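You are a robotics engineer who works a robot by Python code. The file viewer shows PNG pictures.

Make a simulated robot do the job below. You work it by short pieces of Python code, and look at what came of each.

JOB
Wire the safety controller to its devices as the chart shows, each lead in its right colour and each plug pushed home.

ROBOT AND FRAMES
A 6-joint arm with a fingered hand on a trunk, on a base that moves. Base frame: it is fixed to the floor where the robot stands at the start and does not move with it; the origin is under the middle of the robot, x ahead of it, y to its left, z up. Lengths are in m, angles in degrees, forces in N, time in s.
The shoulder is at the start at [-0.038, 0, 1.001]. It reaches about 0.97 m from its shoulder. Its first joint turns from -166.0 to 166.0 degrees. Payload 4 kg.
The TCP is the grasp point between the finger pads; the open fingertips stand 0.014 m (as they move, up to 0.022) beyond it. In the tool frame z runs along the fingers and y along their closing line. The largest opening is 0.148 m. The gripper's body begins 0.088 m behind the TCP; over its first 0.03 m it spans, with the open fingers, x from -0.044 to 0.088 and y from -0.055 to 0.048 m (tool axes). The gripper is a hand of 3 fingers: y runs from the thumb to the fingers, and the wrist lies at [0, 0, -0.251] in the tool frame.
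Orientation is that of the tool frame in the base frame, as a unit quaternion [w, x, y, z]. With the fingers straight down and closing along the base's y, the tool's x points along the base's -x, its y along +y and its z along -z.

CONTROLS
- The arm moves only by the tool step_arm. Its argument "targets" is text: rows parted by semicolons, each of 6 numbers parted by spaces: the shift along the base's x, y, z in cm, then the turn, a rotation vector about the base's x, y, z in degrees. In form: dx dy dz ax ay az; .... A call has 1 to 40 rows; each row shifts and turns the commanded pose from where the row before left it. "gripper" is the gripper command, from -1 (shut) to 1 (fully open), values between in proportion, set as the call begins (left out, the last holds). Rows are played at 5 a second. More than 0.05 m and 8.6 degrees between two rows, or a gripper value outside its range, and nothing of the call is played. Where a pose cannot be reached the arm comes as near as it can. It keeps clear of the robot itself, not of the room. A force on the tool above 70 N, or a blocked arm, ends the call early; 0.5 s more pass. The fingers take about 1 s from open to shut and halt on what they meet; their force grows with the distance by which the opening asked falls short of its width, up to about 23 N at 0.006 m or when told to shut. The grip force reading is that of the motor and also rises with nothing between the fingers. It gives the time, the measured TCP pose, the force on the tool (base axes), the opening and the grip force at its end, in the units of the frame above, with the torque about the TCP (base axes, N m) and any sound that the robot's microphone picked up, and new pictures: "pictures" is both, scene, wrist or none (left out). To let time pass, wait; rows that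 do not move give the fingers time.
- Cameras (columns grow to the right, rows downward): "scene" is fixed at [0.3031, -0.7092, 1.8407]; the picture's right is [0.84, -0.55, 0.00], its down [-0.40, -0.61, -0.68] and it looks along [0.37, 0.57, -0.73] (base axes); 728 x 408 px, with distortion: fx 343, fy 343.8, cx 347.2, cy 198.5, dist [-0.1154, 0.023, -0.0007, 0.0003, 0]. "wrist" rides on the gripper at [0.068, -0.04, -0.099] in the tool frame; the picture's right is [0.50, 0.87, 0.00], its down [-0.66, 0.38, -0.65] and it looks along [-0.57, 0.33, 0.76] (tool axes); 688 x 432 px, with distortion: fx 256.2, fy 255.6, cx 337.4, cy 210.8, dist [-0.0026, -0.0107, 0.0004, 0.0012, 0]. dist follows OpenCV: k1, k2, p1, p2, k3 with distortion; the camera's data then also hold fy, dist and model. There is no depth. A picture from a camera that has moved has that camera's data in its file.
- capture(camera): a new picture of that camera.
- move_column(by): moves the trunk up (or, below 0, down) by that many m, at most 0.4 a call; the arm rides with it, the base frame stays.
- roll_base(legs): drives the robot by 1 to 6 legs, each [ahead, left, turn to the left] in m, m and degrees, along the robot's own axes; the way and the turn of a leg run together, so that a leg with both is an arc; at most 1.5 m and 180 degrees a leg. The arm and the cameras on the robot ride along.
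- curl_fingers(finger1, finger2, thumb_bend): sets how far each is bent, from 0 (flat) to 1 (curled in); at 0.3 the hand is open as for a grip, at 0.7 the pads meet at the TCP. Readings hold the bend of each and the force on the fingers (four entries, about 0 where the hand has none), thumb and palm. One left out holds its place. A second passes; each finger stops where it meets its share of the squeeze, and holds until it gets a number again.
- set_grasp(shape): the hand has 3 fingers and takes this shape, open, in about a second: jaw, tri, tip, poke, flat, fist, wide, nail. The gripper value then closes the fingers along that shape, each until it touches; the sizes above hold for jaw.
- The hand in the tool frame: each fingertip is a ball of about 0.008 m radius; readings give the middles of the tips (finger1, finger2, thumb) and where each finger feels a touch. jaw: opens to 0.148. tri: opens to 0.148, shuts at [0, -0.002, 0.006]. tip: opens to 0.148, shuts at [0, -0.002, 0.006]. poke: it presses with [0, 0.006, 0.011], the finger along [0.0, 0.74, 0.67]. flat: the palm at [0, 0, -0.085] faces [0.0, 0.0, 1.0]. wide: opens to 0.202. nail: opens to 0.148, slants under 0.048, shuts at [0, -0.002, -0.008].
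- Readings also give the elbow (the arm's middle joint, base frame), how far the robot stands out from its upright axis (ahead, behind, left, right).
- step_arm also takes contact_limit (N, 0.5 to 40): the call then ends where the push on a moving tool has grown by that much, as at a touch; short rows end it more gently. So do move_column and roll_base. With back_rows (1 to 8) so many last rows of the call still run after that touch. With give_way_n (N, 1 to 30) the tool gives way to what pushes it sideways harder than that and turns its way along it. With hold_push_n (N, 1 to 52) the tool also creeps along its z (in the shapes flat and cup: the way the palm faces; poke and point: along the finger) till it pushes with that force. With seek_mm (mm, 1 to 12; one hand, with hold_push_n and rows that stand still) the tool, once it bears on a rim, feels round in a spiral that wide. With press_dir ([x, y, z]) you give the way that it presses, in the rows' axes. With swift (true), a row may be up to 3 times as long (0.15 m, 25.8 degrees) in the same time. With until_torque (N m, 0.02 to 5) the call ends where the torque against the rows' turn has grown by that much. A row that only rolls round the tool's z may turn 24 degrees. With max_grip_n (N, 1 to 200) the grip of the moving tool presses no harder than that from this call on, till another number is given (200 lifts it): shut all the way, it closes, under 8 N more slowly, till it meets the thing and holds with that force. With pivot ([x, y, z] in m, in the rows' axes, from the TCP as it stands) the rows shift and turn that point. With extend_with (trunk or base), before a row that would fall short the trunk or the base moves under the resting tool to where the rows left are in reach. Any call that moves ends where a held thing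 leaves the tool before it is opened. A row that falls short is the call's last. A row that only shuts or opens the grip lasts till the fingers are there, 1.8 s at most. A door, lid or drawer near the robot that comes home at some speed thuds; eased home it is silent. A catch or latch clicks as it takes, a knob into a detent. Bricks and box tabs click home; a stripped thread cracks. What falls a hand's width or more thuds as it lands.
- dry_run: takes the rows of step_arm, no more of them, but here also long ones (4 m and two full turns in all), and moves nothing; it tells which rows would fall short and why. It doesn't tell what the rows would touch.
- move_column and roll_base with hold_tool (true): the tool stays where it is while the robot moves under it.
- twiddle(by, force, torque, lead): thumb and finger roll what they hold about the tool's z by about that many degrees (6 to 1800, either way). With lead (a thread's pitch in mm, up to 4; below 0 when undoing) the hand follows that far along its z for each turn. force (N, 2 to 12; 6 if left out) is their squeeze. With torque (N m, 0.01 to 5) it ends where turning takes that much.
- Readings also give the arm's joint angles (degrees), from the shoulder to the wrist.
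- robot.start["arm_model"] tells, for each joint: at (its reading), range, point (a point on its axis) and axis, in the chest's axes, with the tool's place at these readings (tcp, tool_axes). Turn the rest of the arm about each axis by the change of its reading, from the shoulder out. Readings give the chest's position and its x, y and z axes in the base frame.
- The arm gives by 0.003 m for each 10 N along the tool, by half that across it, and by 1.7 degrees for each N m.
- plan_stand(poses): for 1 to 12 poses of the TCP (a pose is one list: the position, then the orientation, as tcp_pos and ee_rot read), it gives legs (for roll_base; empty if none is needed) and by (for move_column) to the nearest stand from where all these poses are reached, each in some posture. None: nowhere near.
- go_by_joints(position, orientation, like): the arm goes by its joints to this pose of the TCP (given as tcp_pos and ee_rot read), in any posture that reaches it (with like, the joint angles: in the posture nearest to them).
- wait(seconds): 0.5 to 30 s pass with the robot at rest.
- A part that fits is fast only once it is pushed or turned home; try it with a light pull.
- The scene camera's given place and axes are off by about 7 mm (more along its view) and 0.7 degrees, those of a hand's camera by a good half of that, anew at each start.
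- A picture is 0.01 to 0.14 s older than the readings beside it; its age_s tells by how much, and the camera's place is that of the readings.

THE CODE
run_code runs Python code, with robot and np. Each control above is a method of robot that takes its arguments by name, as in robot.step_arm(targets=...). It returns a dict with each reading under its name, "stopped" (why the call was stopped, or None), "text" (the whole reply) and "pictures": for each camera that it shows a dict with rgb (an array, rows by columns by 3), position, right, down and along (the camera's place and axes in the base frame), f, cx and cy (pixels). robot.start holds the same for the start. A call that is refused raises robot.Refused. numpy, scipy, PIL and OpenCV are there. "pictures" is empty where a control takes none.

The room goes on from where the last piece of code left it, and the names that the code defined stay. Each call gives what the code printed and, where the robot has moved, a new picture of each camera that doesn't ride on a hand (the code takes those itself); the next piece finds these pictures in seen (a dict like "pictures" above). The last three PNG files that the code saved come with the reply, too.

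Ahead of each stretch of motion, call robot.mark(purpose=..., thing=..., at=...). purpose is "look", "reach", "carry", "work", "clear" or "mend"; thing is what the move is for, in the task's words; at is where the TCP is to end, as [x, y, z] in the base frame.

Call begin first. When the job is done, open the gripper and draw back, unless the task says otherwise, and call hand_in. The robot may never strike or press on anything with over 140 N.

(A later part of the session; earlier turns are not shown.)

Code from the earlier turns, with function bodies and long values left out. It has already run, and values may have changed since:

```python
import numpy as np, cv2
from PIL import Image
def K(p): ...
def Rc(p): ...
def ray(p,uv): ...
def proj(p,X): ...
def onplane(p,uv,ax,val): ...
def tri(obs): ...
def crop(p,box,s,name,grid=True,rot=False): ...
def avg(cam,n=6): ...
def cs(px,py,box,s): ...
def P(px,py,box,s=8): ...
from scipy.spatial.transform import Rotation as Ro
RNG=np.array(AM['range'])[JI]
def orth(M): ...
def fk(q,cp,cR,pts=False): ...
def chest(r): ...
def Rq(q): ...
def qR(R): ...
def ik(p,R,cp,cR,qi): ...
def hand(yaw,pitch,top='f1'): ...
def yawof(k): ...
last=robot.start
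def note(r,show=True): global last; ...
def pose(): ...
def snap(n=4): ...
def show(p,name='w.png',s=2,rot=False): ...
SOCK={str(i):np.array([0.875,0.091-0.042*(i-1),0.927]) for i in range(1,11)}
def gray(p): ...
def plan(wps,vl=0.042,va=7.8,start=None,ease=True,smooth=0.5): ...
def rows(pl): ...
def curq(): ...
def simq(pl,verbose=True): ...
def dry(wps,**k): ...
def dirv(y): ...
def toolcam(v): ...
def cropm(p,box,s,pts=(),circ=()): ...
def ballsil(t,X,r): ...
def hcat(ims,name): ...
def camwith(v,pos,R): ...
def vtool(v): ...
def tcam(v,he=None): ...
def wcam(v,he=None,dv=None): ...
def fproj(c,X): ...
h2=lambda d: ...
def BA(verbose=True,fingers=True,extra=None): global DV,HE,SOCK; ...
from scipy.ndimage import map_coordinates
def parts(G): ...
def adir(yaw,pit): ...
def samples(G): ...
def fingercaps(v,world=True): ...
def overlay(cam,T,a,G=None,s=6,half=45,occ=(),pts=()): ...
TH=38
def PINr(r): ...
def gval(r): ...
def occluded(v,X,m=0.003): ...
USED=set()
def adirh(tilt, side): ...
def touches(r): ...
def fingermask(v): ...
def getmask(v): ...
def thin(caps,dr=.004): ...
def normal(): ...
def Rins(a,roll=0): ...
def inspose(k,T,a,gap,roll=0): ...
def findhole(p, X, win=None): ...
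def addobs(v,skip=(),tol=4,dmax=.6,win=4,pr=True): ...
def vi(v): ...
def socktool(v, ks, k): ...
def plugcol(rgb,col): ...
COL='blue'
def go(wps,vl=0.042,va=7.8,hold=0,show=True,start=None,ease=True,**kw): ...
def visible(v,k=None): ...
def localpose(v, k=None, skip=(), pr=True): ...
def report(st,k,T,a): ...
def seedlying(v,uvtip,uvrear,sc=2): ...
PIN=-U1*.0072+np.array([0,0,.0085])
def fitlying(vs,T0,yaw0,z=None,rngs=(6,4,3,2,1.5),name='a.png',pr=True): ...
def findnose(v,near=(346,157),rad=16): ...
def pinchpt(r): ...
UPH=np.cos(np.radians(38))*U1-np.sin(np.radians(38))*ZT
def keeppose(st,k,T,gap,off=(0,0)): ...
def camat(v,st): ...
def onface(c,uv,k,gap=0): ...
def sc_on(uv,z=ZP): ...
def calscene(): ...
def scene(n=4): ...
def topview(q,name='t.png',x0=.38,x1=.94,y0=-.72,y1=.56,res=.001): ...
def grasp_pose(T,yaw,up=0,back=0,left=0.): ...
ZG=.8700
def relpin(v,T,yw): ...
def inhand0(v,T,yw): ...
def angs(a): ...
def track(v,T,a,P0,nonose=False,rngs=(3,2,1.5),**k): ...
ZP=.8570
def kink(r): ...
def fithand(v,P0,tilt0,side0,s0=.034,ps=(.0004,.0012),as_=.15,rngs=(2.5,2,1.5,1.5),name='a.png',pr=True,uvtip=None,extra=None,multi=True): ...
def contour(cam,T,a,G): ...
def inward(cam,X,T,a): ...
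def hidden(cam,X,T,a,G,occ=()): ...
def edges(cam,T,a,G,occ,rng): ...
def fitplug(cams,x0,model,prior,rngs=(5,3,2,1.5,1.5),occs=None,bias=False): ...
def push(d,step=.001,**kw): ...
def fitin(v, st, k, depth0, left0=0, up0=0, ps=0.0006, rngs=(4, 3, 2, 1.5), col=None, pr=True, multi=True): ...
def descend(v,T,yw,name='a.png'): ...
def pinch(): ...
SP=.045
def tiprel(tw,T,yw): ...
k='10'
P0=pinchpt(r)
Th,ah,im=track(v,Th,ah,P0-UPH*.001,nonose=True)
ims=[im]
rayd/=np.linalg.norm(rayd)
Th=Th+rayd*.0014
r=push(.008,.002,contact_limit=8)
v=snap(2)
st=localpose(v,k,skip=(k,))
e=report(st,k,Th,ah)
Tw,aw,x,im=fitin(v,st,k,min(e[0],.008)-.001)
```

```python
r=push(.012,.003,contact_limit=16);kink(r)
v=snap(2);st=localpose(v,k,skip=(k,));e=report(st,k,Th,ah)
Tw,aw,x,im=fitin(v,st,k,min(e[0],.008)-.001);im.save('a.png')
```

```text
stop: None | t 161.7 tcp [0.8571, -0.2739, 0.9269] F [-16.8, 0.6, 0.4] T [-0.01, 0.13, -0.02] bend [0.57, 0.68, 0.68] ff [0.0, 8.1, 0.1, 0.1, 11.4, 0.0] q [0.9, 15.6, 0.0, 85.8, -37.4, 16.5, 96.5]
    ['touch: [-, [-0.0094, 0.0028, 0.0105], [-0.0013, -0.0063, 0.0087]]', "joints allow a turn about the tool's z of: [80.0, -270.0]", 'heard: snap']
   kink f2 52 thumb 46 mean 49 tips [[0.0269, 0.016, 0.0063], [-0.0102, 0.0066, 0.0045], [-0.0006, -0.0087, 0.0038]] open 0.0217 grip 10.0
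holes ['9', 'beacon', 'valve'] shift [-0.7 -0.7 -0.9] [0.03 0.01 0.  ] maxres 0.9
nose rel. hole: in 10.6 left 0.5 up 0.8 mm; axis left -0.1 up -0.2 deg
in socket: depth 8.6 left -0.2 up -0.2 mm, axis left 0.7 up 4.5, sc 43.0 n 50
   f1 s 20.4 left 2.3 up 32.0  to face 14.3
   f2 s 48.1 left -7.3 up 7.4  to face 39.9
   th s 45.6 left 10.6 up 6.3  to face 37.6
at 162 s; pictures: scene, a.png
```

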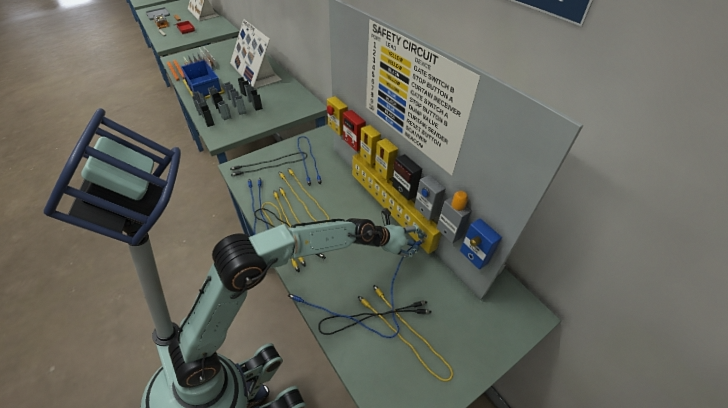

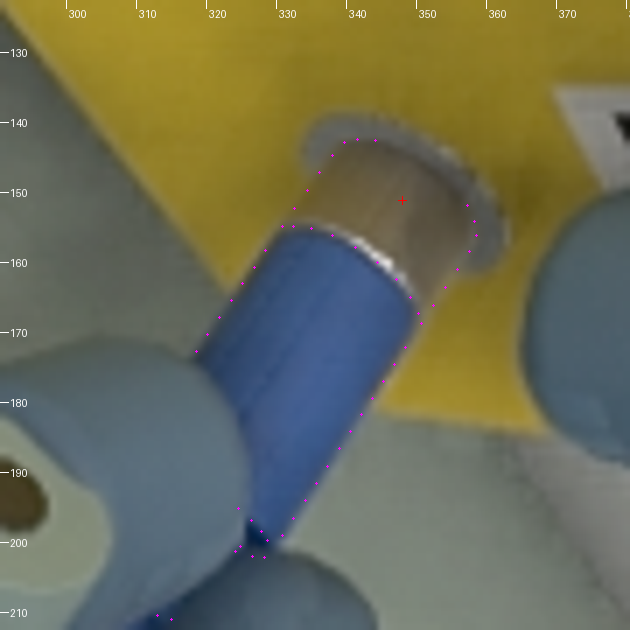

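```python
robot.mark(purpose='work',thing='light pull on the blue plug in port 10',at=[0.850,-0.274,0.926])
r=push(-.011,.0037,hold=1);kink(r)
v=snap(2);st=localpose(v,k,skip=(k,))
Tw,aw,x,im=fitin(v,st,k,.008);im.save('a.png');USED.add('10')
```

```text
stop: None | t 163.3 tcp [0.8546, -0.2748, 0.9252] F [1.9, -0.5, 0.6] T [-0.01, -0.02, 0.02] bend [0.57, 0.7, 0.68] ff [0.0, 2.0, 0.1, 0.0, 2.0, 0.0] q [1.0, 14.7, 0.0, 87.6, -39.8, 15.3, 99.0]
    ['touch: [-, [-0.0071, 0.0018, 0.0098], [-0.0036, -0.0029, 0.007]]', "joints allow a turn about the tool's z of: [70.0, -270.0]"]
   kink f2 52 thumb 29 mean 41 tips [[0.0277, 0.016, 0.0054], [-0.0067, 0.0072, 0.0043], [0.0002, -0.007, 0.0037]] open 0.0213 grip 2.7
holes ['9', 'beacon', 'valve'] shift [-0.9  0.2 -1.3] [ 0.04 -0.02 -0.03] maxres 1.3
in socket: depth 8.0 left -0.2 up 0.0 mm, axis left 0.9 up 4.2, sc 45.1 n 49
   f1 s 24.3 left 2.7 up 32.4  to face 18.6
   f2 s 49.4 left -6.2 up 8.9  to face 41.8
   th s 48.3 left 9.4 up 6.7  to face 40.8
at 164 s; pictures: scene, a.png
```

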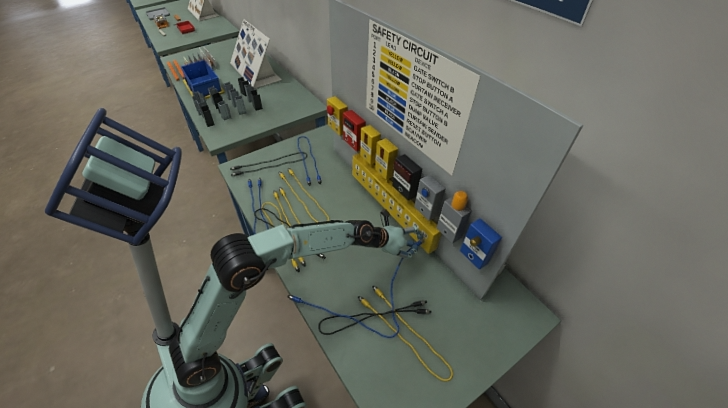

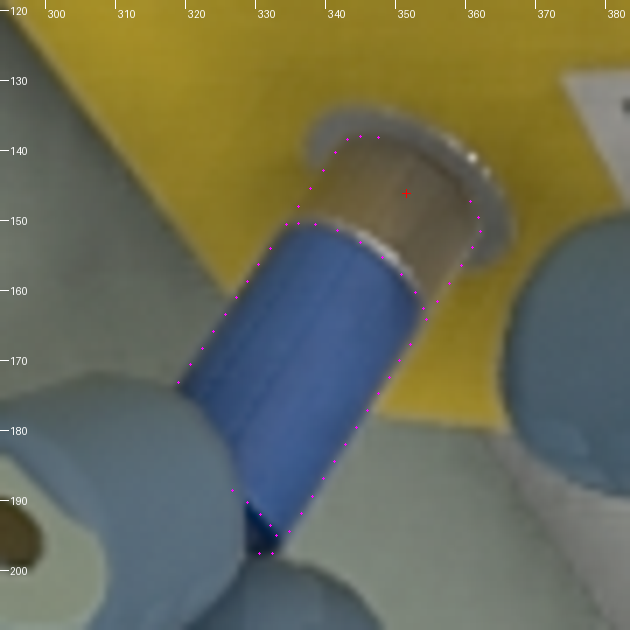

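```python
q=scene();topview(q,'a.png')
```

```text
at 166 s; pictures: a.png
```

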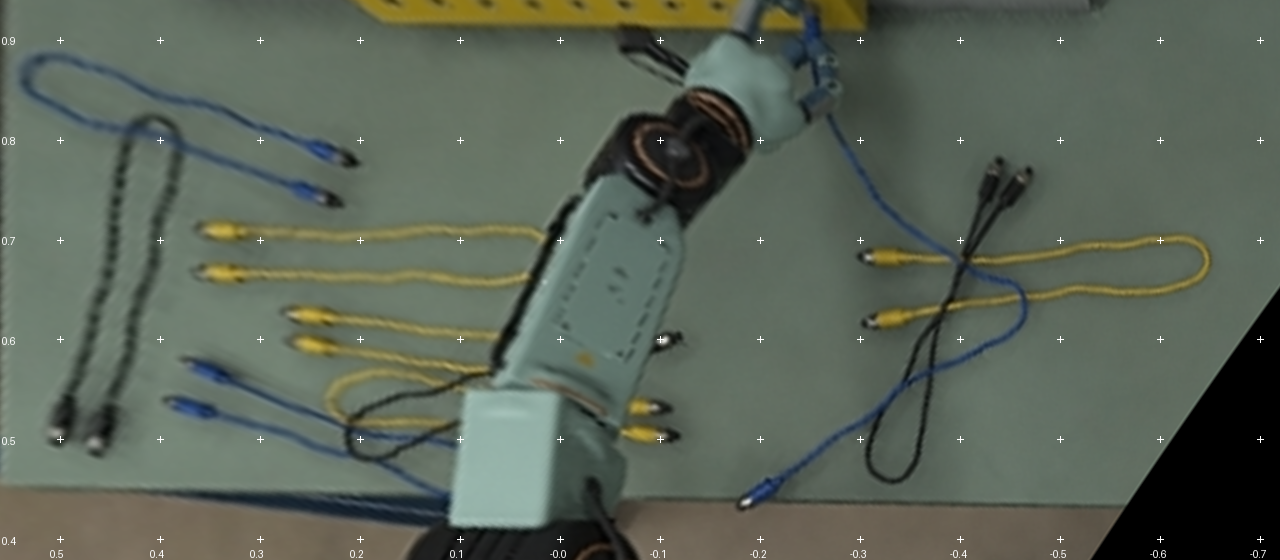

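```python
print(RNG, last['joint angles'])
Tn=np.array([.435,-.178,ZP]);ywn=127.
p0,R0=pose()
def hover(T,yw,up=.05,back=.02): return grasp_pose(T,yw,up,back)
wps=[(p0+[-.03,0,.04],R0),(np.array([.68,-.27,1.0]),hand(60,48)),hover(Tn,ywn,.06)]
dry(wps)
pl=plan(wps+[grasp_pose(Tn,ywn)]);Q,E=simq(pl);print(Q[::3].round(0))
cp,cR=chest(last);print(np.round(fk(Q[-1],cp,cR,True),3))
```

```text
[[-164.  164.]
 [ -84.  118.]
 [   2.  147.]
 [-164.  164.]
 [-115.  115.]
 [-172.  172.]] [1.0, 14.7, 0.0, 87.6, -39.8, 15.3, 99.0]
n 20 q end [ 22.  10.  94.  28. 110. -91.] min [  1.   2.  82. -37.  16. -91.] max [ 28.  12.  95.  51. 110.  96.] maxstep [ 4.  4.  3. 33.  9. 38.] err 0.000
every row is in reach
fingertips at the last pose, as now bent (base frame): [[0.46, -0.211, 0.951], [0.481, -0.224, 0.924], [0.469, -0.234, 0.924]]
n 22 q end [ 20.  12. 102.  28. 100. -94.] min [  1.   2.  82. -37.  16. -94.] max [ 28.  12. 102.  51. 109.  96.] maxstep [ 4.  4.  5. 33.  9. 37.] err 0.000
[[  1.  12.  89. -37.  16.  96.]
 [  9.   4.  95.  30.  22.  18.]
 [ 19.   3.  92.  50.  47. -17.]
 [ 26.   6.  84.  50.  72. -32.]
 [ 28.   9.  83.  49.  90. -49.]
 [ 27.  11.  86.  42. 102. -68.]
 [ 23.  11.  92.  32. 109. -86.]
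 [ 20.  12. 102.  28. 100. -94.]]
[[ 0.08  -0.22   0.721]
 [ 0.12  -0.22   0.884]
 [ 0.312 -0.259  1.205]
 [ 0.416 -0.298  1.167]
 [ 0.588 -0.369  1.024]
 [ 0.553 -0.326  0.981]]
at 169 s; pictures: scene
```

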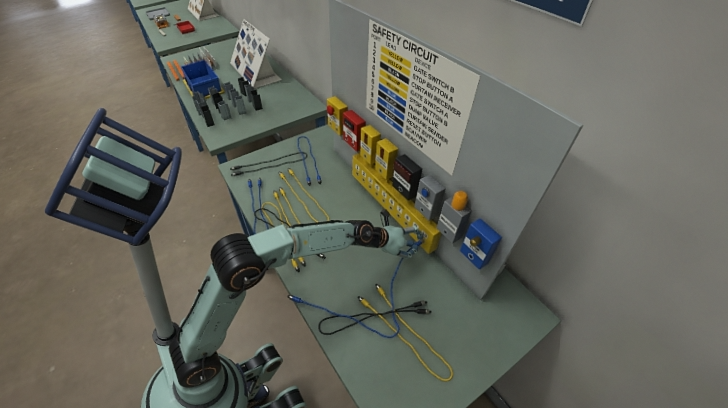

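```python
def radius(s): return np.where(s<.0081,.00378,np.where(s<.0413,.00718,.005-(s-.0413)*.177))
def seekplug(v,T0,yw0,rad=.016,dy=16,z=None):
    z=ZP if z is None else z
    c=wcam(v);rgb=cv2.GaussianBlur(v['rgb'].astype(np.float32),(0,0),.8);u0=fproj(c,T0)[0].astype(int)
    msk=cv2.dilate(getmask(v),np.ones((3,3)))
    x0,x1,y0,y1=max(u0[0]-70,0),min(u0[0]+70,688),max(u0[1]-70,0),min(u0[1]+70,432)
    bg=np.median(rgb[y0:y1,x0:x1][msk[y0:y1,x0:x1]<.5],0);L=np.log(rgb+6)-np.log(bg+6);m=L.mean(2)
    ch=np.linalg.norm(L-m[...,None],axis=2);fg=np.clip(np.maximum(ch/.16,(np.abs(m)-.2)/.5),0,1);pc=cv2.GaussianBlur(plugcol(v['rgb'],COL).astype(np.float32),(0,0),.8)
    g=np.arange(-rad,rad+1e-6,.001);DX,DY=[a.ravel() for a in np.meshgrid(g,g)];best=None
    for dyw in np.arange(-dy,dy+.1,4):
        a=dirv(yw0+dyw);w=c['position']-T0;e=np.cross(a,w);e/=np.linalg.norm(e)
        S=np.r_[.003,.006,np.arange(.011,.04,.004)];Sb=np.arange(.021,.04,.003);So=np.r_[.001,.012,.018,.024,.030,.036,.052,.056,.06]
        pin=np.concatenate([-np.outer(S,a)+np.outer((radius(S)-.002)*f,e) for f in(-1,0,1)])
        pb=np.concatenate([-np.outer(Sb,a)+np.outer((radius(Sb)-.002)*f,e) for f in(-1,0,1)]+[-np.outer([.045,.049],a)])
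        po=np.concatenate([-np.outer(So,a)+np.outer((np.maximum(radius(So),.003)+.003)*f,e) for f in(-1,1)]+[np.outer([.007,.009,.011,.008,.008],a)+np.outer([0,0,0,.003,-.003],e)])
        pn=np.concatenate([-np.outer([.011,.013],a)+e*f*.003 for f in(-1,0,1)])
        O=np.c_[T0[0]+DX,T0[1]+DY,np.full(len(DX),z)]
        def samp(P,img):
            uv=fproj(c,(O[:,None]+P[None]).reshape(-1,3));val=map_coordinates(img,[uv[:,1],uv[:,0]],order=1,mode='nearest').reshape(len(O),-1)
            wt=1-map_coordinates(msk,[uv[:,1],uv[:,0]],order=0,mode='nearest').reshape(len(O),-1)
            return ((val-.5)*wt).mean(1)
        sc=samp(pin,fg)-samp(po,fg)+.6*samp(pb,pc)-(.15*samp(pn,pc) if COL=='blue' else 0)-.05*(DX**2+DY**2)/rad**2
        j=sc.argmax()
        if best is None or sc[j]>best[0]: best=(sc[j],O[j],yw0+dyw)
    print('seek score %.2f'%best[0],best[1].round(4),best[2]);return best[1],best[2]
def hover(T,yw,up=.04,back=.04): return grasp_pose(T,yw,up,back)
def look(T0,yw0,**k):
    v=snap(3);T,yw=seekplug(v,np.r_[T0[0],T0[1],ZP],yw0,**k);T,yw=fitlying([v],T,yw,rngs=(3,2,1.5,1.5));show(v,'b.png');return v,T,yw
ROPEN=.0185
p0,R0=pose()
wps=[(p0+[-.012,0,.012],R0),(p0+[-.05,0,.05],hand(8,44)),(np.array([.68,-.27,1.0]),hand(60,54)),hover(Tn,ywn)]
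simq(plan(wps))
robot.mark(purpose='clear',thing='blue plug in port 10',at=list(map(float,wps[0][0])))
r=note(robot.step_arm(targets='0 0 0 0 0 0;0 0 0 0 0 0',gripper=gval(ROPEN),max_grip_n=16))
robot.mark(purpose='reach',thing='other plug of the blue lead',at=list(map(float,grasp_pose(Tn,ywn)[0])))
r=go(wps)
v,T,yw=look(Tn,ywn)
```

```text
n 20 q end [ 23.  14.  92.  28. 109. -93.] min [  1.   6.  79. -35.  16. -93.] max [ 27.  14.  92.  44. 109.  94.] maxstep [ 4.  3.  2. 39.  8. 41.] err 0.000
stop: None | t 169.8 tcp [0.8543, -0.2748, 0.9249] F [-0.5, 0.1, -0.2] T [-0.01, -0.01, 0.04] bend [0.64, 0.64, 0.65] ff [0.0, 0.0, 0.0, 0.0, 0.1, 0.0] q [1.0, 14.7, 0.0, 87.7, -39.9, 15.3, 99.0]
    ['mean force: [0.15, 0.02, 0.34]', "joints allow a turn about the tool's z of: [70.0, -270.0]"]
stop: None | t 174.4 tcp [0.4859, -0.2468, 0.91] F [0.0, -0.8, -0.2] T [0.0, 0.03, 0.03] bend [0.64, 0.64, 0.65] ff [0.0, 0.0, 0.1, 0.1, 0.1, 0.0] q [22.5, 14.1, 0.0, 92.5, 27.5, 108.9, -92.8]
    ["joints allow a turn about the tool's z of: [260.0, -80.0]"]
    err mm [-2.   0.6  0. ] deg [ 0.22  0.33 -0.05]
seek score 0.86 [ 0.431 -0.175  0.857] 127.0
plug tip [ 0.4342 -0.1774] yaw 125.5 89 87
at 175 s; pictures: scene, a.png, b.png
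```

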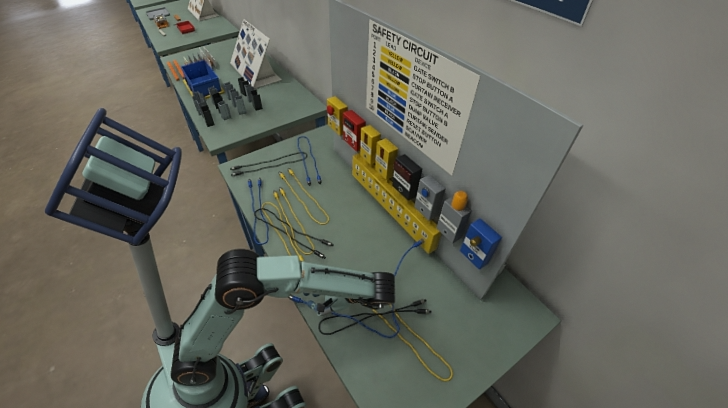

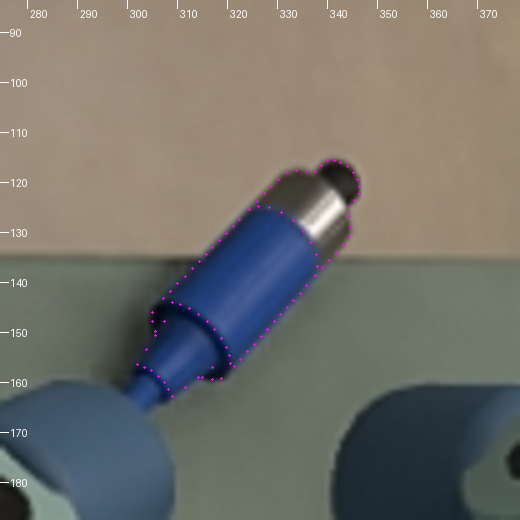

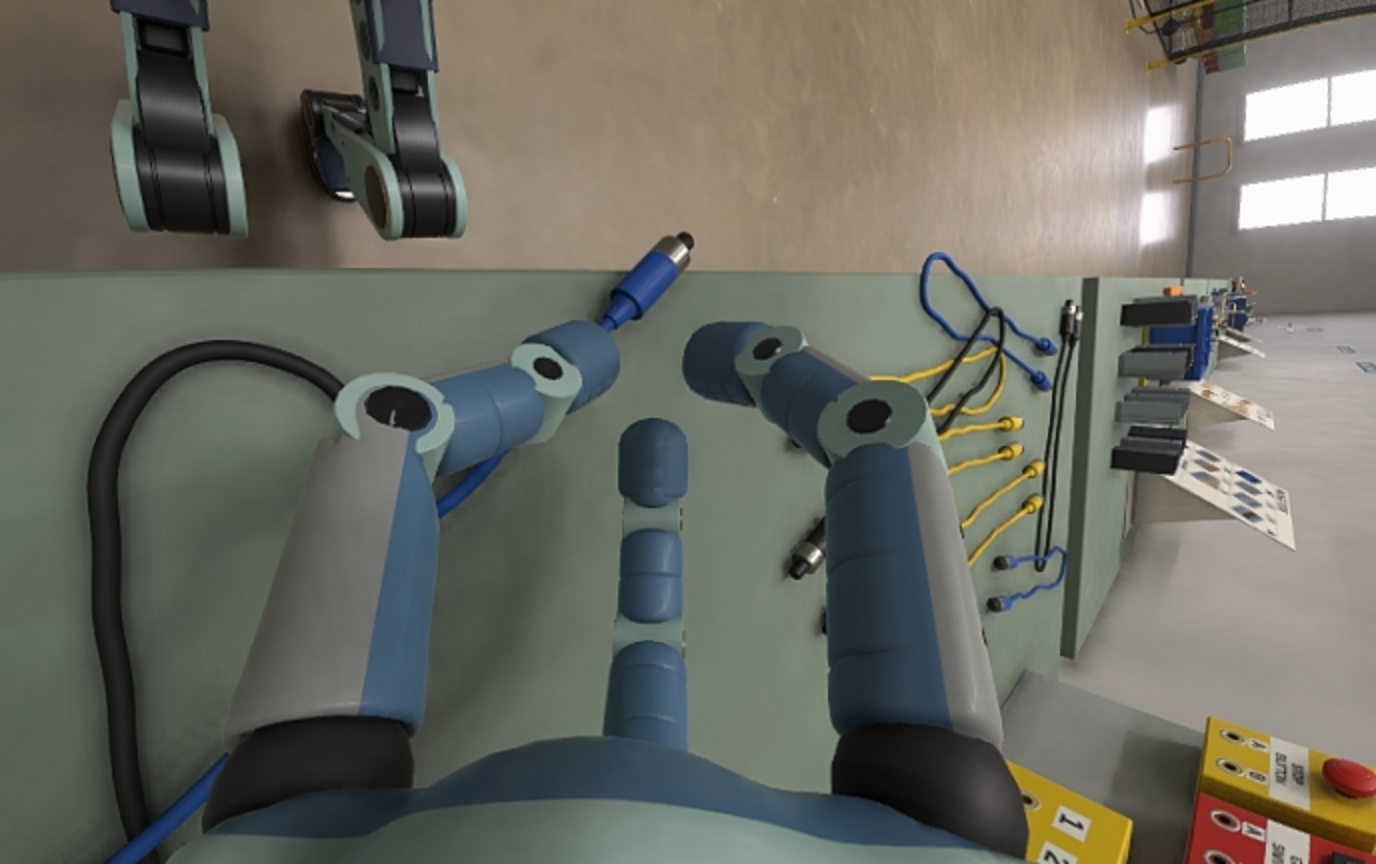

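```python
c=wcam(v);print([onplane(c,np.array([u,135.3]),2,.85).round(4) for u in (230,280,360)])
def down(v,T,yw,name='a.png'):
    r=go([grasp_pose(T,yw,.009,.001),grasp_pose(T,yw,.003,-.001),grasp_pose(T,yw,-.004,-.001)],vl=.013,start=vtool(v),hold=1)
    va=snap(2);pp,RR=vtool(va);tw=pp+va['tips']@RR.T;print('tips z',tw[:,2].round(4))
    T,yw=fitlying([va],T,yw,z=tw[1:,2].mean()-.0016,name=name,rngs=(4,3,2,1.5));tiprel(tw,T,yw)
    m=tw[1:].mean(0)-T
    return va,T,yw,-m@dirv(yw),m@dirv(yw+90)
v,T,yw,s_,l_=down(v,T,yw)
```

```text
[array([ 0.4447, -0.2675,  0.85  ]), array([ 0.4451, -0.2326,  0.85  ]), array([ 0.4458, -0.1505,  0.85  ])]
stop: None | t 179.1 tcp [0.459, -0.215, 0.8679] F [-2.1, 0.1, 12.0] T [0.02, 0.07, -0.01] bend [0.64, 0.66, 0.64] ff [0.0, 3.9, 0.0, 0.0, 7.4, 0.0] q [20.1, 11.7, 0.0, 103.9, 28.9, 99.1, -93.9]
    ['touch: [-, [-0.0214, 0.0099, 0.0103], [-0.005, -0.0175, 0.0141]]', "joints allow a turn about the tool's z of: [260.0, -70.0]"]
    err mm [-2.5 -0.2  1.9] deg [-0.12  0.2  -0.02]
tips z [0.8792 0.8592 0.8593]
plug tip [ 0.4318 -0.1782] yaw 125.5 58 58
f1 s 29.9 left -0.1 up 21.5
f2 s 45.7 left -14.9 up 1.6
th s 47.3 left 13.9 up 1.6
at 179 s; pictures: scene, a.png
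```

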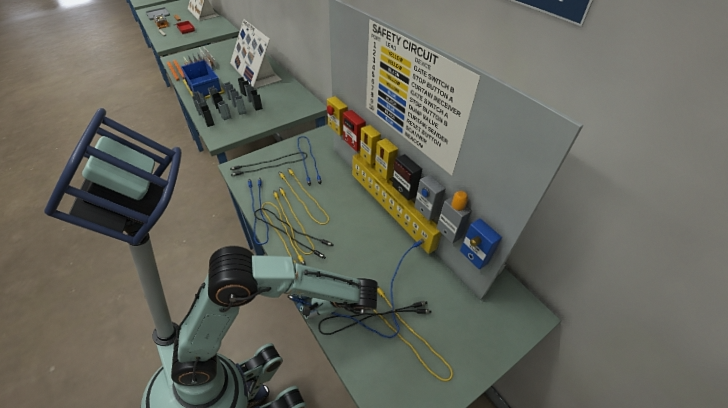

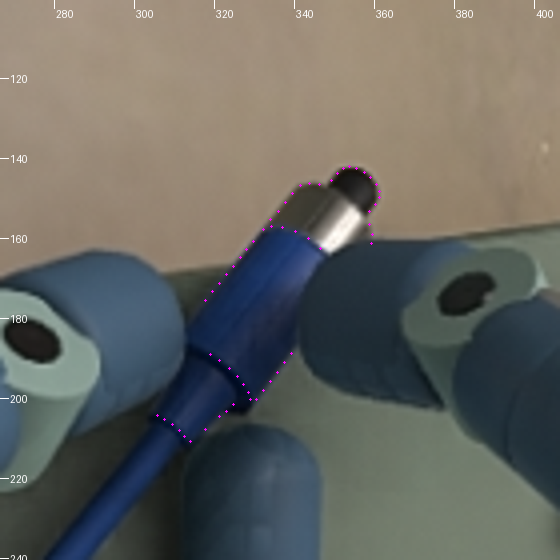

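```python
def grab(vb,T,yw,squeeze=True):
    r=note(robot.step_arm(targets=';'.join(['0 0 0 0 0 0']*4),gripper=gval(.0105),max_grip_n=6),False);print('closed',r['finger forces'],r['ft_force'],r['tcp_pos']);kink(r)
    r=note(robot.curl_fingers(finger1=0.60),False);print('f1 off',r['finger forces'],r['bend']);kink(r)
    return r
def lift(h=.02):
    r=note(robot.step_arm(targets=';'.join('0 0 %.3f 0 0 0'%(f*h*100) for f in (.2,.3,.3,.2))),False);print('lifted',r['stopped'],r['finger forces']);kink(r);return r
def held(r):
    tc=touches(r);return tc is not None and tc[1] is not None and tc[2] is not None and min(r['finger forces'][1],r['finger forces'][4])>1.2
PN=np.array([-.0044,-.0018,.0064])
def axispt(r):
    # point of the plug's axis at the pinch, from the tips (precise) and the touches (noisy)
    tp=np.array(r['fingertips']);m=(tp[1]+tp[2])/2;pt=pinchpt(r)
    return m+UPH*((pt-m)@UPH*1.45*.5-.0036*.5)+adirh(np.radians(38),0)*((pt-m)@adirh(np.radians(38),0))*.3
def fit0(v,r,T0=None,a0=None,name='a.png'):
    T0=np.array([.0203,.0092,.0444]) if T0 is None else T0;an=(37.5,2.) if a0 is None else angs(a0)
    return fithand(v,axispt(r),*an,s0=.047,uvtip=fproj(tcam(v),T0)[0],name=name,rngs=(5,3.5,2.5,1.5,1.5),ps=(.0004,.0007))
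r=grab(v,T,yw)
if held(r):
    robot.mark(purpose='carry',thing='blue lead plug to the beacon',at=list(map(float,SOCK['beacon']-[.055,0,-.009])))
    r=lift()
    if held(r):
        r=note(robot.curl_fingers(finger1=0.60,finger2=.85,thumb_bend=.85),False);print(r['finger forces']);kink(r)
        v=snap(2);Th,ah,im=fit0(v,r)
```

```text
closed [4.2, 3.3, 0.0, 0.0, 4.5, 0.0] [0.5, 0.4, 5.1] [0.4621, -0.2156, 0.8668]
   kink f2 18 thumb 24 mean 21 tips [[0.009, 0.0051, 0.0047], [-0.0094, 0.0072, 0.0049], [0.0005, -0.0114, 0.0047]] open 0.0097 grip 5.1
f1 off [0.0, 3.9, 0.1, 0.0, 7.8, 0.0] [0.67, 0.69, 0.68]
   kink f2 9 thumb 51 mean 30 tips [[0.013, 0.0065, 0.0044], [-0.0093, 0.0082, 0.0047], [-0.0001, -0.0102, 0.0047]] open 0.0061 grip 6.1
lifted None [0.0, 3.3, 0.0, 0.1, 3.0, 0.0]
   kink f2 21 thumb 9 mean 15 tips [[0.0167, 0.0102, 0.0044], [-0.0076, 0.0071, 0.0044], [-0.0002, -0.0101, 0.0055]] open 0.0118 grip 3.6
[0.0, 4.1, 0.0, 0.0, 3.8, 0.1]
   kink f2 24 thumb 27 mean 25 tips [[0.0217, 0.0129, 0.0055], [-0.0076, 0.0082, 0.0052], [0.0, -0.0087, 0.0036]] open 0.016 grip 3.9
tip tool [0.0196 0.009  0.046 ] uv [356.1 141.2] tilt 35.2 side 4.4 s 0.0477 pinch-axis l -0.0 h 0.1 sc 62.8 70 bias [0.06]
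at 187 s; pictures: scene, a.png
```

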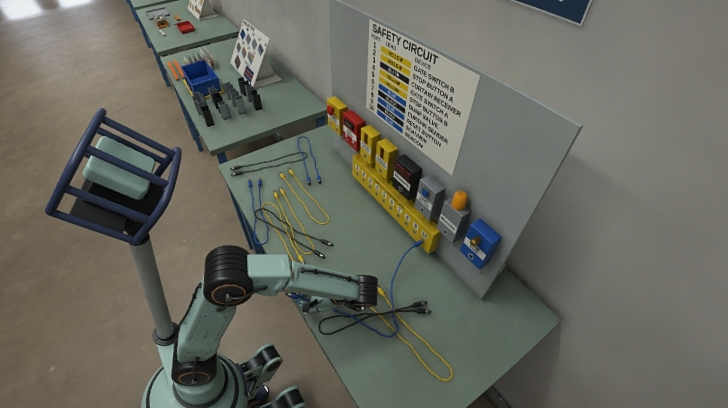

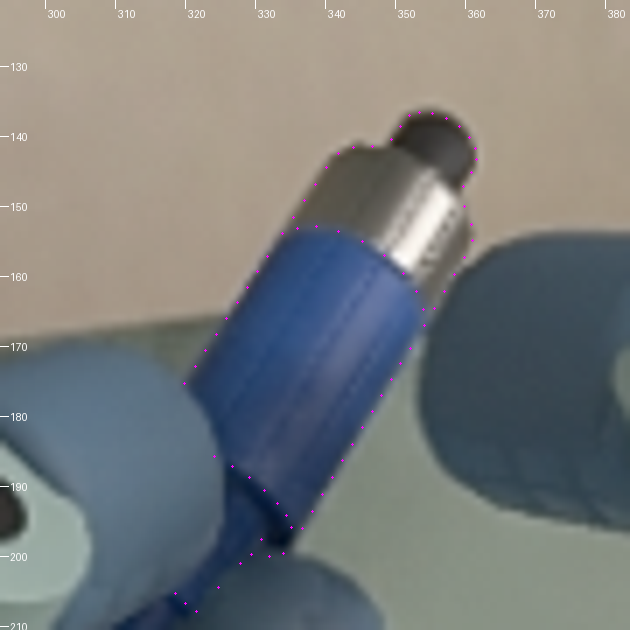

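```python
IMS=[]
def measure(k,Th,ah,r,nonose=False,n=2):
    v=snap(n);Th,ah,im=track(v,Th,ah,axispt(r),nonose=nonose,ps=(.0004,.0005),rngs=(3,2,1.5) if nonose else (5,3.5,2,1.5))
    st=localpose(v,k,skip=(k,) if nonose else ());e=report(st,k,Th,ah);IMS.append(im)
    ang=np.degrees(np.arccos(np.clip((st[1]@ah)@normal(),-1,1)))
    return v,st,Th,ah,e,ang
def carry(k,Th,ah,v,via,gap=.008,**kw):
    wps=list(via)+[inspose(k,Th,ah,.03),inspose(k,Th,ah,gap)]
    simq(plan(wps,start=vtool(v),**kw))
    r=go(wps,start=vtool(v),hold=1,show=False,**kw);print('carried',r['stopped'],r['time'],r['finger forces'],r['ft_force'],r['joint angles']);kink(r);return r
def depthnow(k,Th,ah,d0=None):
    v=snap(2);st=localpose(v,k,skip=(k,));e=report(st,k,Th,ah)
    Tw,aw,x,im=fitin(v,st,k,min(e[0]-.001,.008) if d0 is None else d0);IMS.append(im);return v,st,x
def short(tag,r):
    print(tag,'| t',r['time'],'stop',bool(r['stopped']),'F',r['ft_force'],'ff',r['finger forces'],[l for l in r['text'].split('\n') if l.startswith('heard')]);kink(r)
def pushq(d,step,hold=0,**kw):
    n_=max(1,int(round(abs(d)/step)));row='%.4f %.4f 0 0 0 0'%tuple(normal()[:2]*d/n_*100)
    return note(robot.step_arm(targets=';'.join([row]*n_+['0 0 0 0 0 0']*hold),**kw),False)
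def insert(k,Th,ah,r,thing):
    global v,st,Tg,ag
    IMS.clear()
    try:
        if not held(r): print('NOT HELD');return False
        v,st,Th,ah,e,ang=measure(k,Th,ah,r);Tg,ag=Th,ah
        if fithand.sc<28: print('POOR FIT');return False
        robot.mark(purpose='work',thing=thing,at=list(map(float,inspose(k,Th,ah,-.008)[0])))
        for it in range(2):
            if ang<3 and np.hypot(e[1],e[2])<.002 and e[0]>-.0055: break
            r=go([inspose(k,Th,ah,.0035) if ang>2 else keeppose(st,k,Th,.0035)],vl=.005,va=4,start=st,hold=1,show=False);short('lined up',r)
            if not held(r): print('NOT HELD');return False
            v,st,Th,ah,e,ang=measure(k,Th,ah,r,nonose=True);Tg,ag=Th,ah
            if fithand.sc<22: print('POOR FIT');return False
        r=go([keeppose(st,k,Th,.0012),keeppose(st,k,Th,-.009)],vl=.0025,start=st,ease=False,contact_limit=7,show=False);short('push 1',r)
        snapd='snap' in r['text']
        v,st,x=depthnow(k,Th,ah)
        if x[0]<.0024 and not snapd: print('NOT IN');return False
        if not snapd:
            r=pushq(.012,.003,contact_limit=14);short('push 2',r);snapd='snap' in r['text']
            v,st,x=depthnow(k,Th,ah)
        if not snapd: print('NO SNAP');return False
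        return pull(k,Th,ah,r,thing)
    finally: hcat(IMS[-3:],'a.png') if IMS else None
def pull(k,Th,ah,r,thing):
    global v,st
    f=max(0,-np.array(r['ft_force'])@normal())
    robot.mark(purpose='work',thing='light pull on '+thing,at=list(map(float,inspose(k,Th,ah,-.005)[0])))
    r=pushq(-(.0035+f*.00045),.004,hold=1);short('pull',r)
    v,st,x=depthnow(k,Th,ah,.008)
    ok=x[0]>.007
    if ok: USED.add(k)
    print('SEATED' if ok else 'CAME OUT');return ok
k='beacon'
R1=lambda yaw:Ro.from_rotvec([0,0,np.radians(yaw+.9)]).as_matrix()@Rins(ah)
r=carry(k,Th,ah,v,[(np.array([.50,-.235,.94]),R1(118)),(np.array([.60,-.28,1.04]),R1(75)),(np.array([.74,-.335,1.05]),R1(20))])
ok=insert(k,Th,ah,r,'blue lead plug into the beacon')
```

```text
n 19 q end [13.  8. 78. 15. 25. 43.] min [ 13.  -2.  78.  15.  24. -92.] max [ 38.  10. 101.  66. 107.  43.] maxstep [ 4.  4.  6. 22.  9. 26.] err 0.000
carried stopped in row 19: the held thing left the tool; the commanded pose is now the measured one 192.9 [0.0, 0.1, 0.0, 0.0, 0.0, 0.0] [-0.8, 1.7, -0.2] [19.3, 1.3, 0.0, 88.9, 42.5, 29.6, 9.4]
NOT HELD
at 193 s; pictures: scene
```

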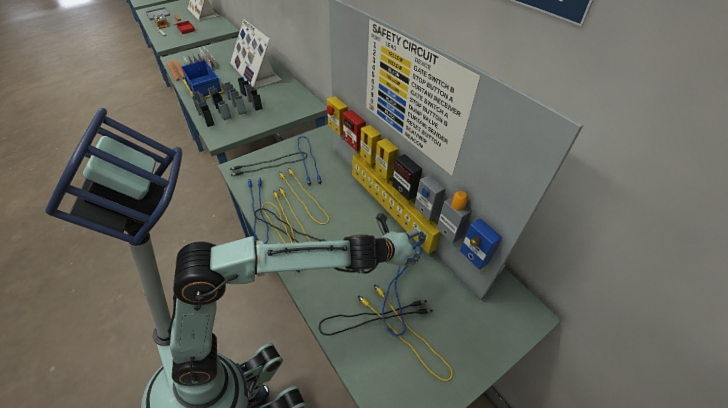

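```python
print(r['text'])
v=snap(2);show(v,'b.png');q=scene();topview(q,'a.png')
Image.fromarray(q['rgb'][200:400,300:500]).resize((1000,1000),Image.BICUBIC).save('c.png')
```

```text
time: 192.9
tcp_pos: [0.782, -0.3432, 1.0478]
ee_rot: [0.125, 0.846, 0.271, 0.441]
ft_force: [-0.8, 1.7, -0.2]
torque: [0.0, -0.04, 0.02]
opening: 0.0143
grip_force: 0.0
shape: fingers
bend: [0.6, 0.71, 0.69]
finger forces: [0.0, 0.1, 0.0, 0.0, 0.0, 0.0]
fingertips: [[0.0217, 0.0129, 0.0055], [-0.0058, 0.0046, 0.0047], [0.0, -0.0064, 0.0034]]
joint angles: [19.3, 1.3, 0.0, 88.9, 42.5, 29.6, 9.4]
elbow: [0.2523, -0.2366, 1.2363]
joints allow a turn about the tool's z of: [160.0, -180.0]
trunk travel left (down, up): [-0.04, 0.277]
robot x, y, heading: [0.1379, -0.2227, -0.1]
stands out: [0.673, 0.313, 0.357, 0.26]
chest position: [0.091, -0.221, 0.8915]
chest axes: [[0.9708, 0.0, -0.2398], [0.0, 1.0, -0.0002], [0.2398, 0.0002, 0.9708]]
heard: thud
stopped in row 19: the held thing left the tool; the commanded pose is now the measured one
at 194 s; pictures: b.png, a.png, c.png
```

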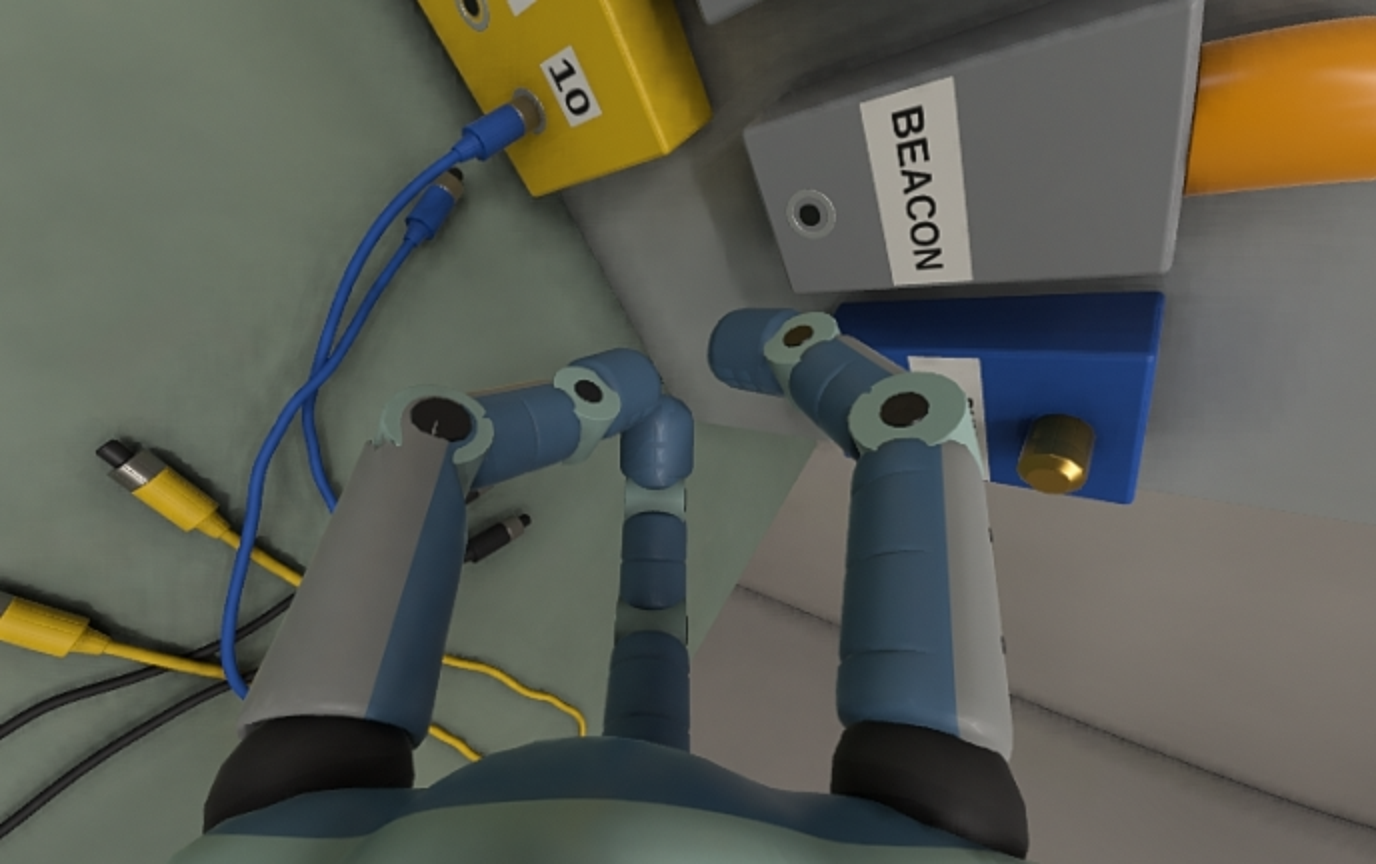

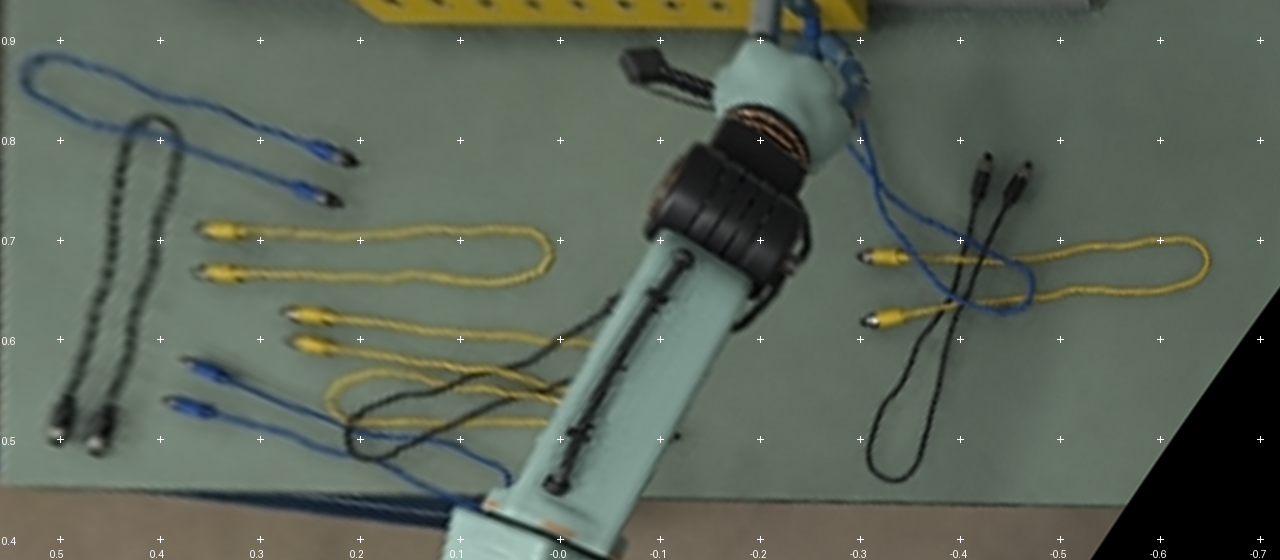

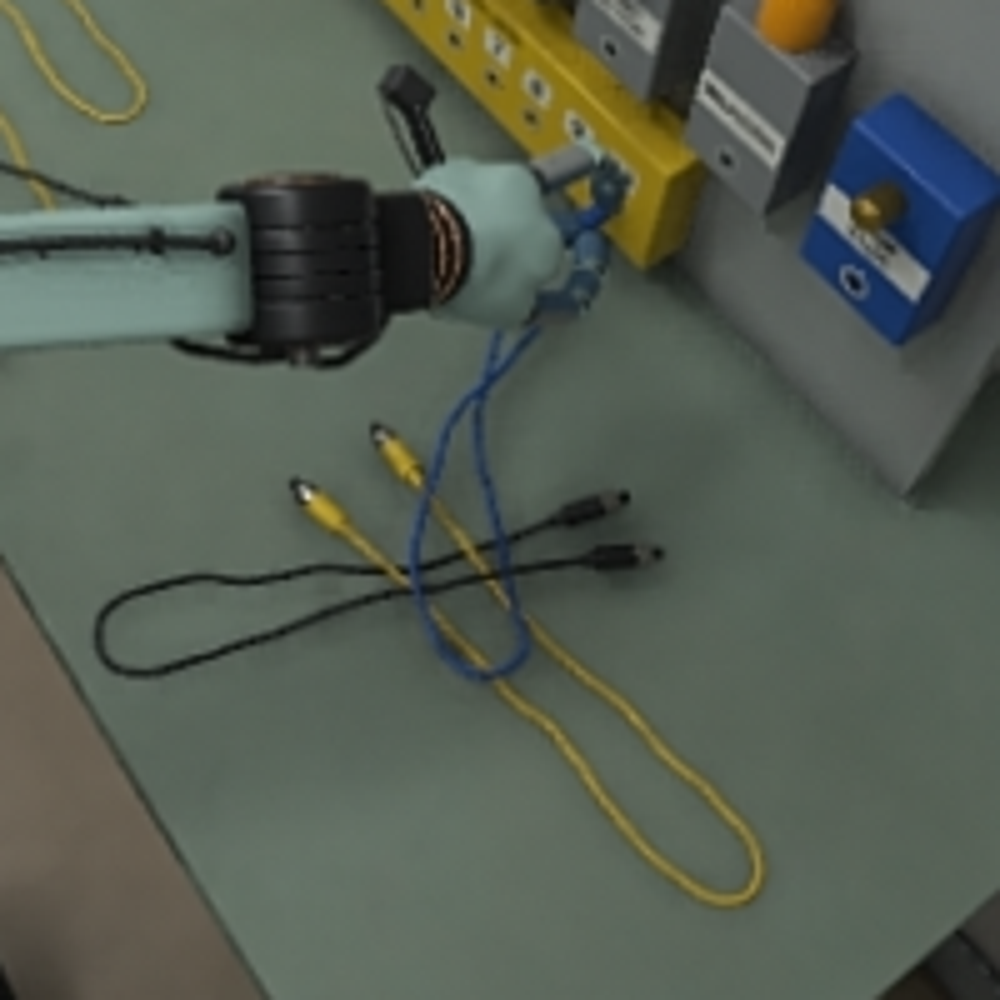

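```python
T0,y0=seedlying(v,(458,172),(410,250));print(T0,y0)
T,yw=fitlying([v],T0,y0)
c=wcam(v)
print('fallen lead',[onplane(c,np.array(u)/2-.5,2,.8525).round(3).tolist() for u in [(400,262),(370,300),(340,350),(312,400),(312,460),(332,505)]])
# seated lead by two cameras
pw=np.array([(455,155),(410,190),(370,240),(340,305),(320,360),(290,410),(258,470),(245,550),(230,630),(240,690)])/2-.5
ps=np.array([(500,335),(492,365),(470,395),(445,440),(425,490),(415,550),(425,620),(455,665),(490,680)])/5+[300,200]-.4
ps=np.concatenate([np.linspace(ps[i],ps[i+1],20) for i in range(len(ps)-1)])
for u in pw:
    zs=np.arange(.85,.925,.001);X=np.array([onplane(c,u,2,z) for z in zs]);uv=fproj(q,X);d=np.linalg.norm(uv[:,None]-ps[None],axis=2).min(1);j=d.argmin();print(X[j].round(3),d[j].round(1))
```

```text
[ 0.8789875  -0.28695328  0.857     ] 19.517923950949637
plug tip [ 0.8804 -0.2867] yaw 17.1 87 62
fallen lead [[0.824, -0.307, 0.852], [0.799, -0.313, 0.852], [0.772, -0.323, 0.852], [0.747, -0.332, 0.852], [0.727, -0.353, 0.852], [0.717, -0.376, 0.852]]
[ 0.878 -0.279  0.866] 22.7
[ 0.853 -0.283  0.85 ] 14.3
[ 0.82  -0.291  0.85 ] 5.9
[ 0.78  -0.303  0.881] 0.0
[ 0.759 -0.317  0.876] 0.1
[ 0.736 -0.325  0.875] 0.0
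[ 0.71  -0.337  0.87 ] 0.1
[ 0.685 -0.355  0.882] 0.1
[ 0.656 -0.379  0.871] 0.0
[ 0.647 -0.387  0.9  ] 0.0
at 194 s; pictures: a.png
```

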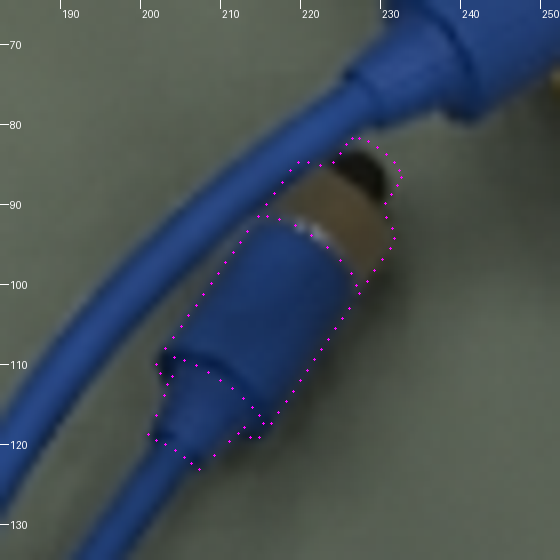

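```python
ROLL=5.
def grasp_pose(T,yaw,up=0,back=0,left=0.):
    R=Ro.from_rotvec(dirv(yaw)*np.radians(ROLL)).as_matrix()@hand(yaw,TH);p=T-dirv(yaw)*(SP+back)+dirv(yaw+90)*left-R@PIN;p[2]=ZG+up;return p,R
yw=18.5
robot.mark(purpose='mend',thing='fallen blue lead plug',at=list(map(float,grasp_pose(T,yw)[0])))
wps=[grasp_pose(T,yw,.07,.03,-.06),grasp_pose(T,yw,.016,.014,-.05)]
simq(plan(wps))
r=go(wps,start=vtool(v),gripper=gval(ROPEN),max_grip_n=16)
v,T,yw=look(T,yw,rad=.008,dy=8)
```

```text
n 6 q end [ 23.  23.  82.  69.  41. -23.] min [ 21.   4.  80.  48.  32. -23.] max [25. 23. 88. 69. 45.  3.] maxstep [2. 6. 3. 8. 5. 9.] err 0.000
stop: None | t 195.9 tcp [0.8392, -0.3549, 0.8866] F [-0.1, 0.7, 0.2] T [0.01, 0.04, -0.01] bend [0.64, 0.64, 0.64] ff [0.1, 0.1, 0.0, 0.0, 0.0, 0.1] q [23.4, 23.2, 0.0, 81.2, 68.4, 41.3, -22.9]
    ["joints allow a turn about the tool's z of: [190.0, -150.0]"]
    err mm [ 0.7 -0.4  0.6] deg [-0.02  0.08 -0.06]
seek score 0.69 [ 0.8824 -0.2857  0.857 ] 18.5
plug tip [ 0.8826 -0.2858] yaw 15.7 70 56
at 196 s; pictures: scene, a.png, b.png
```

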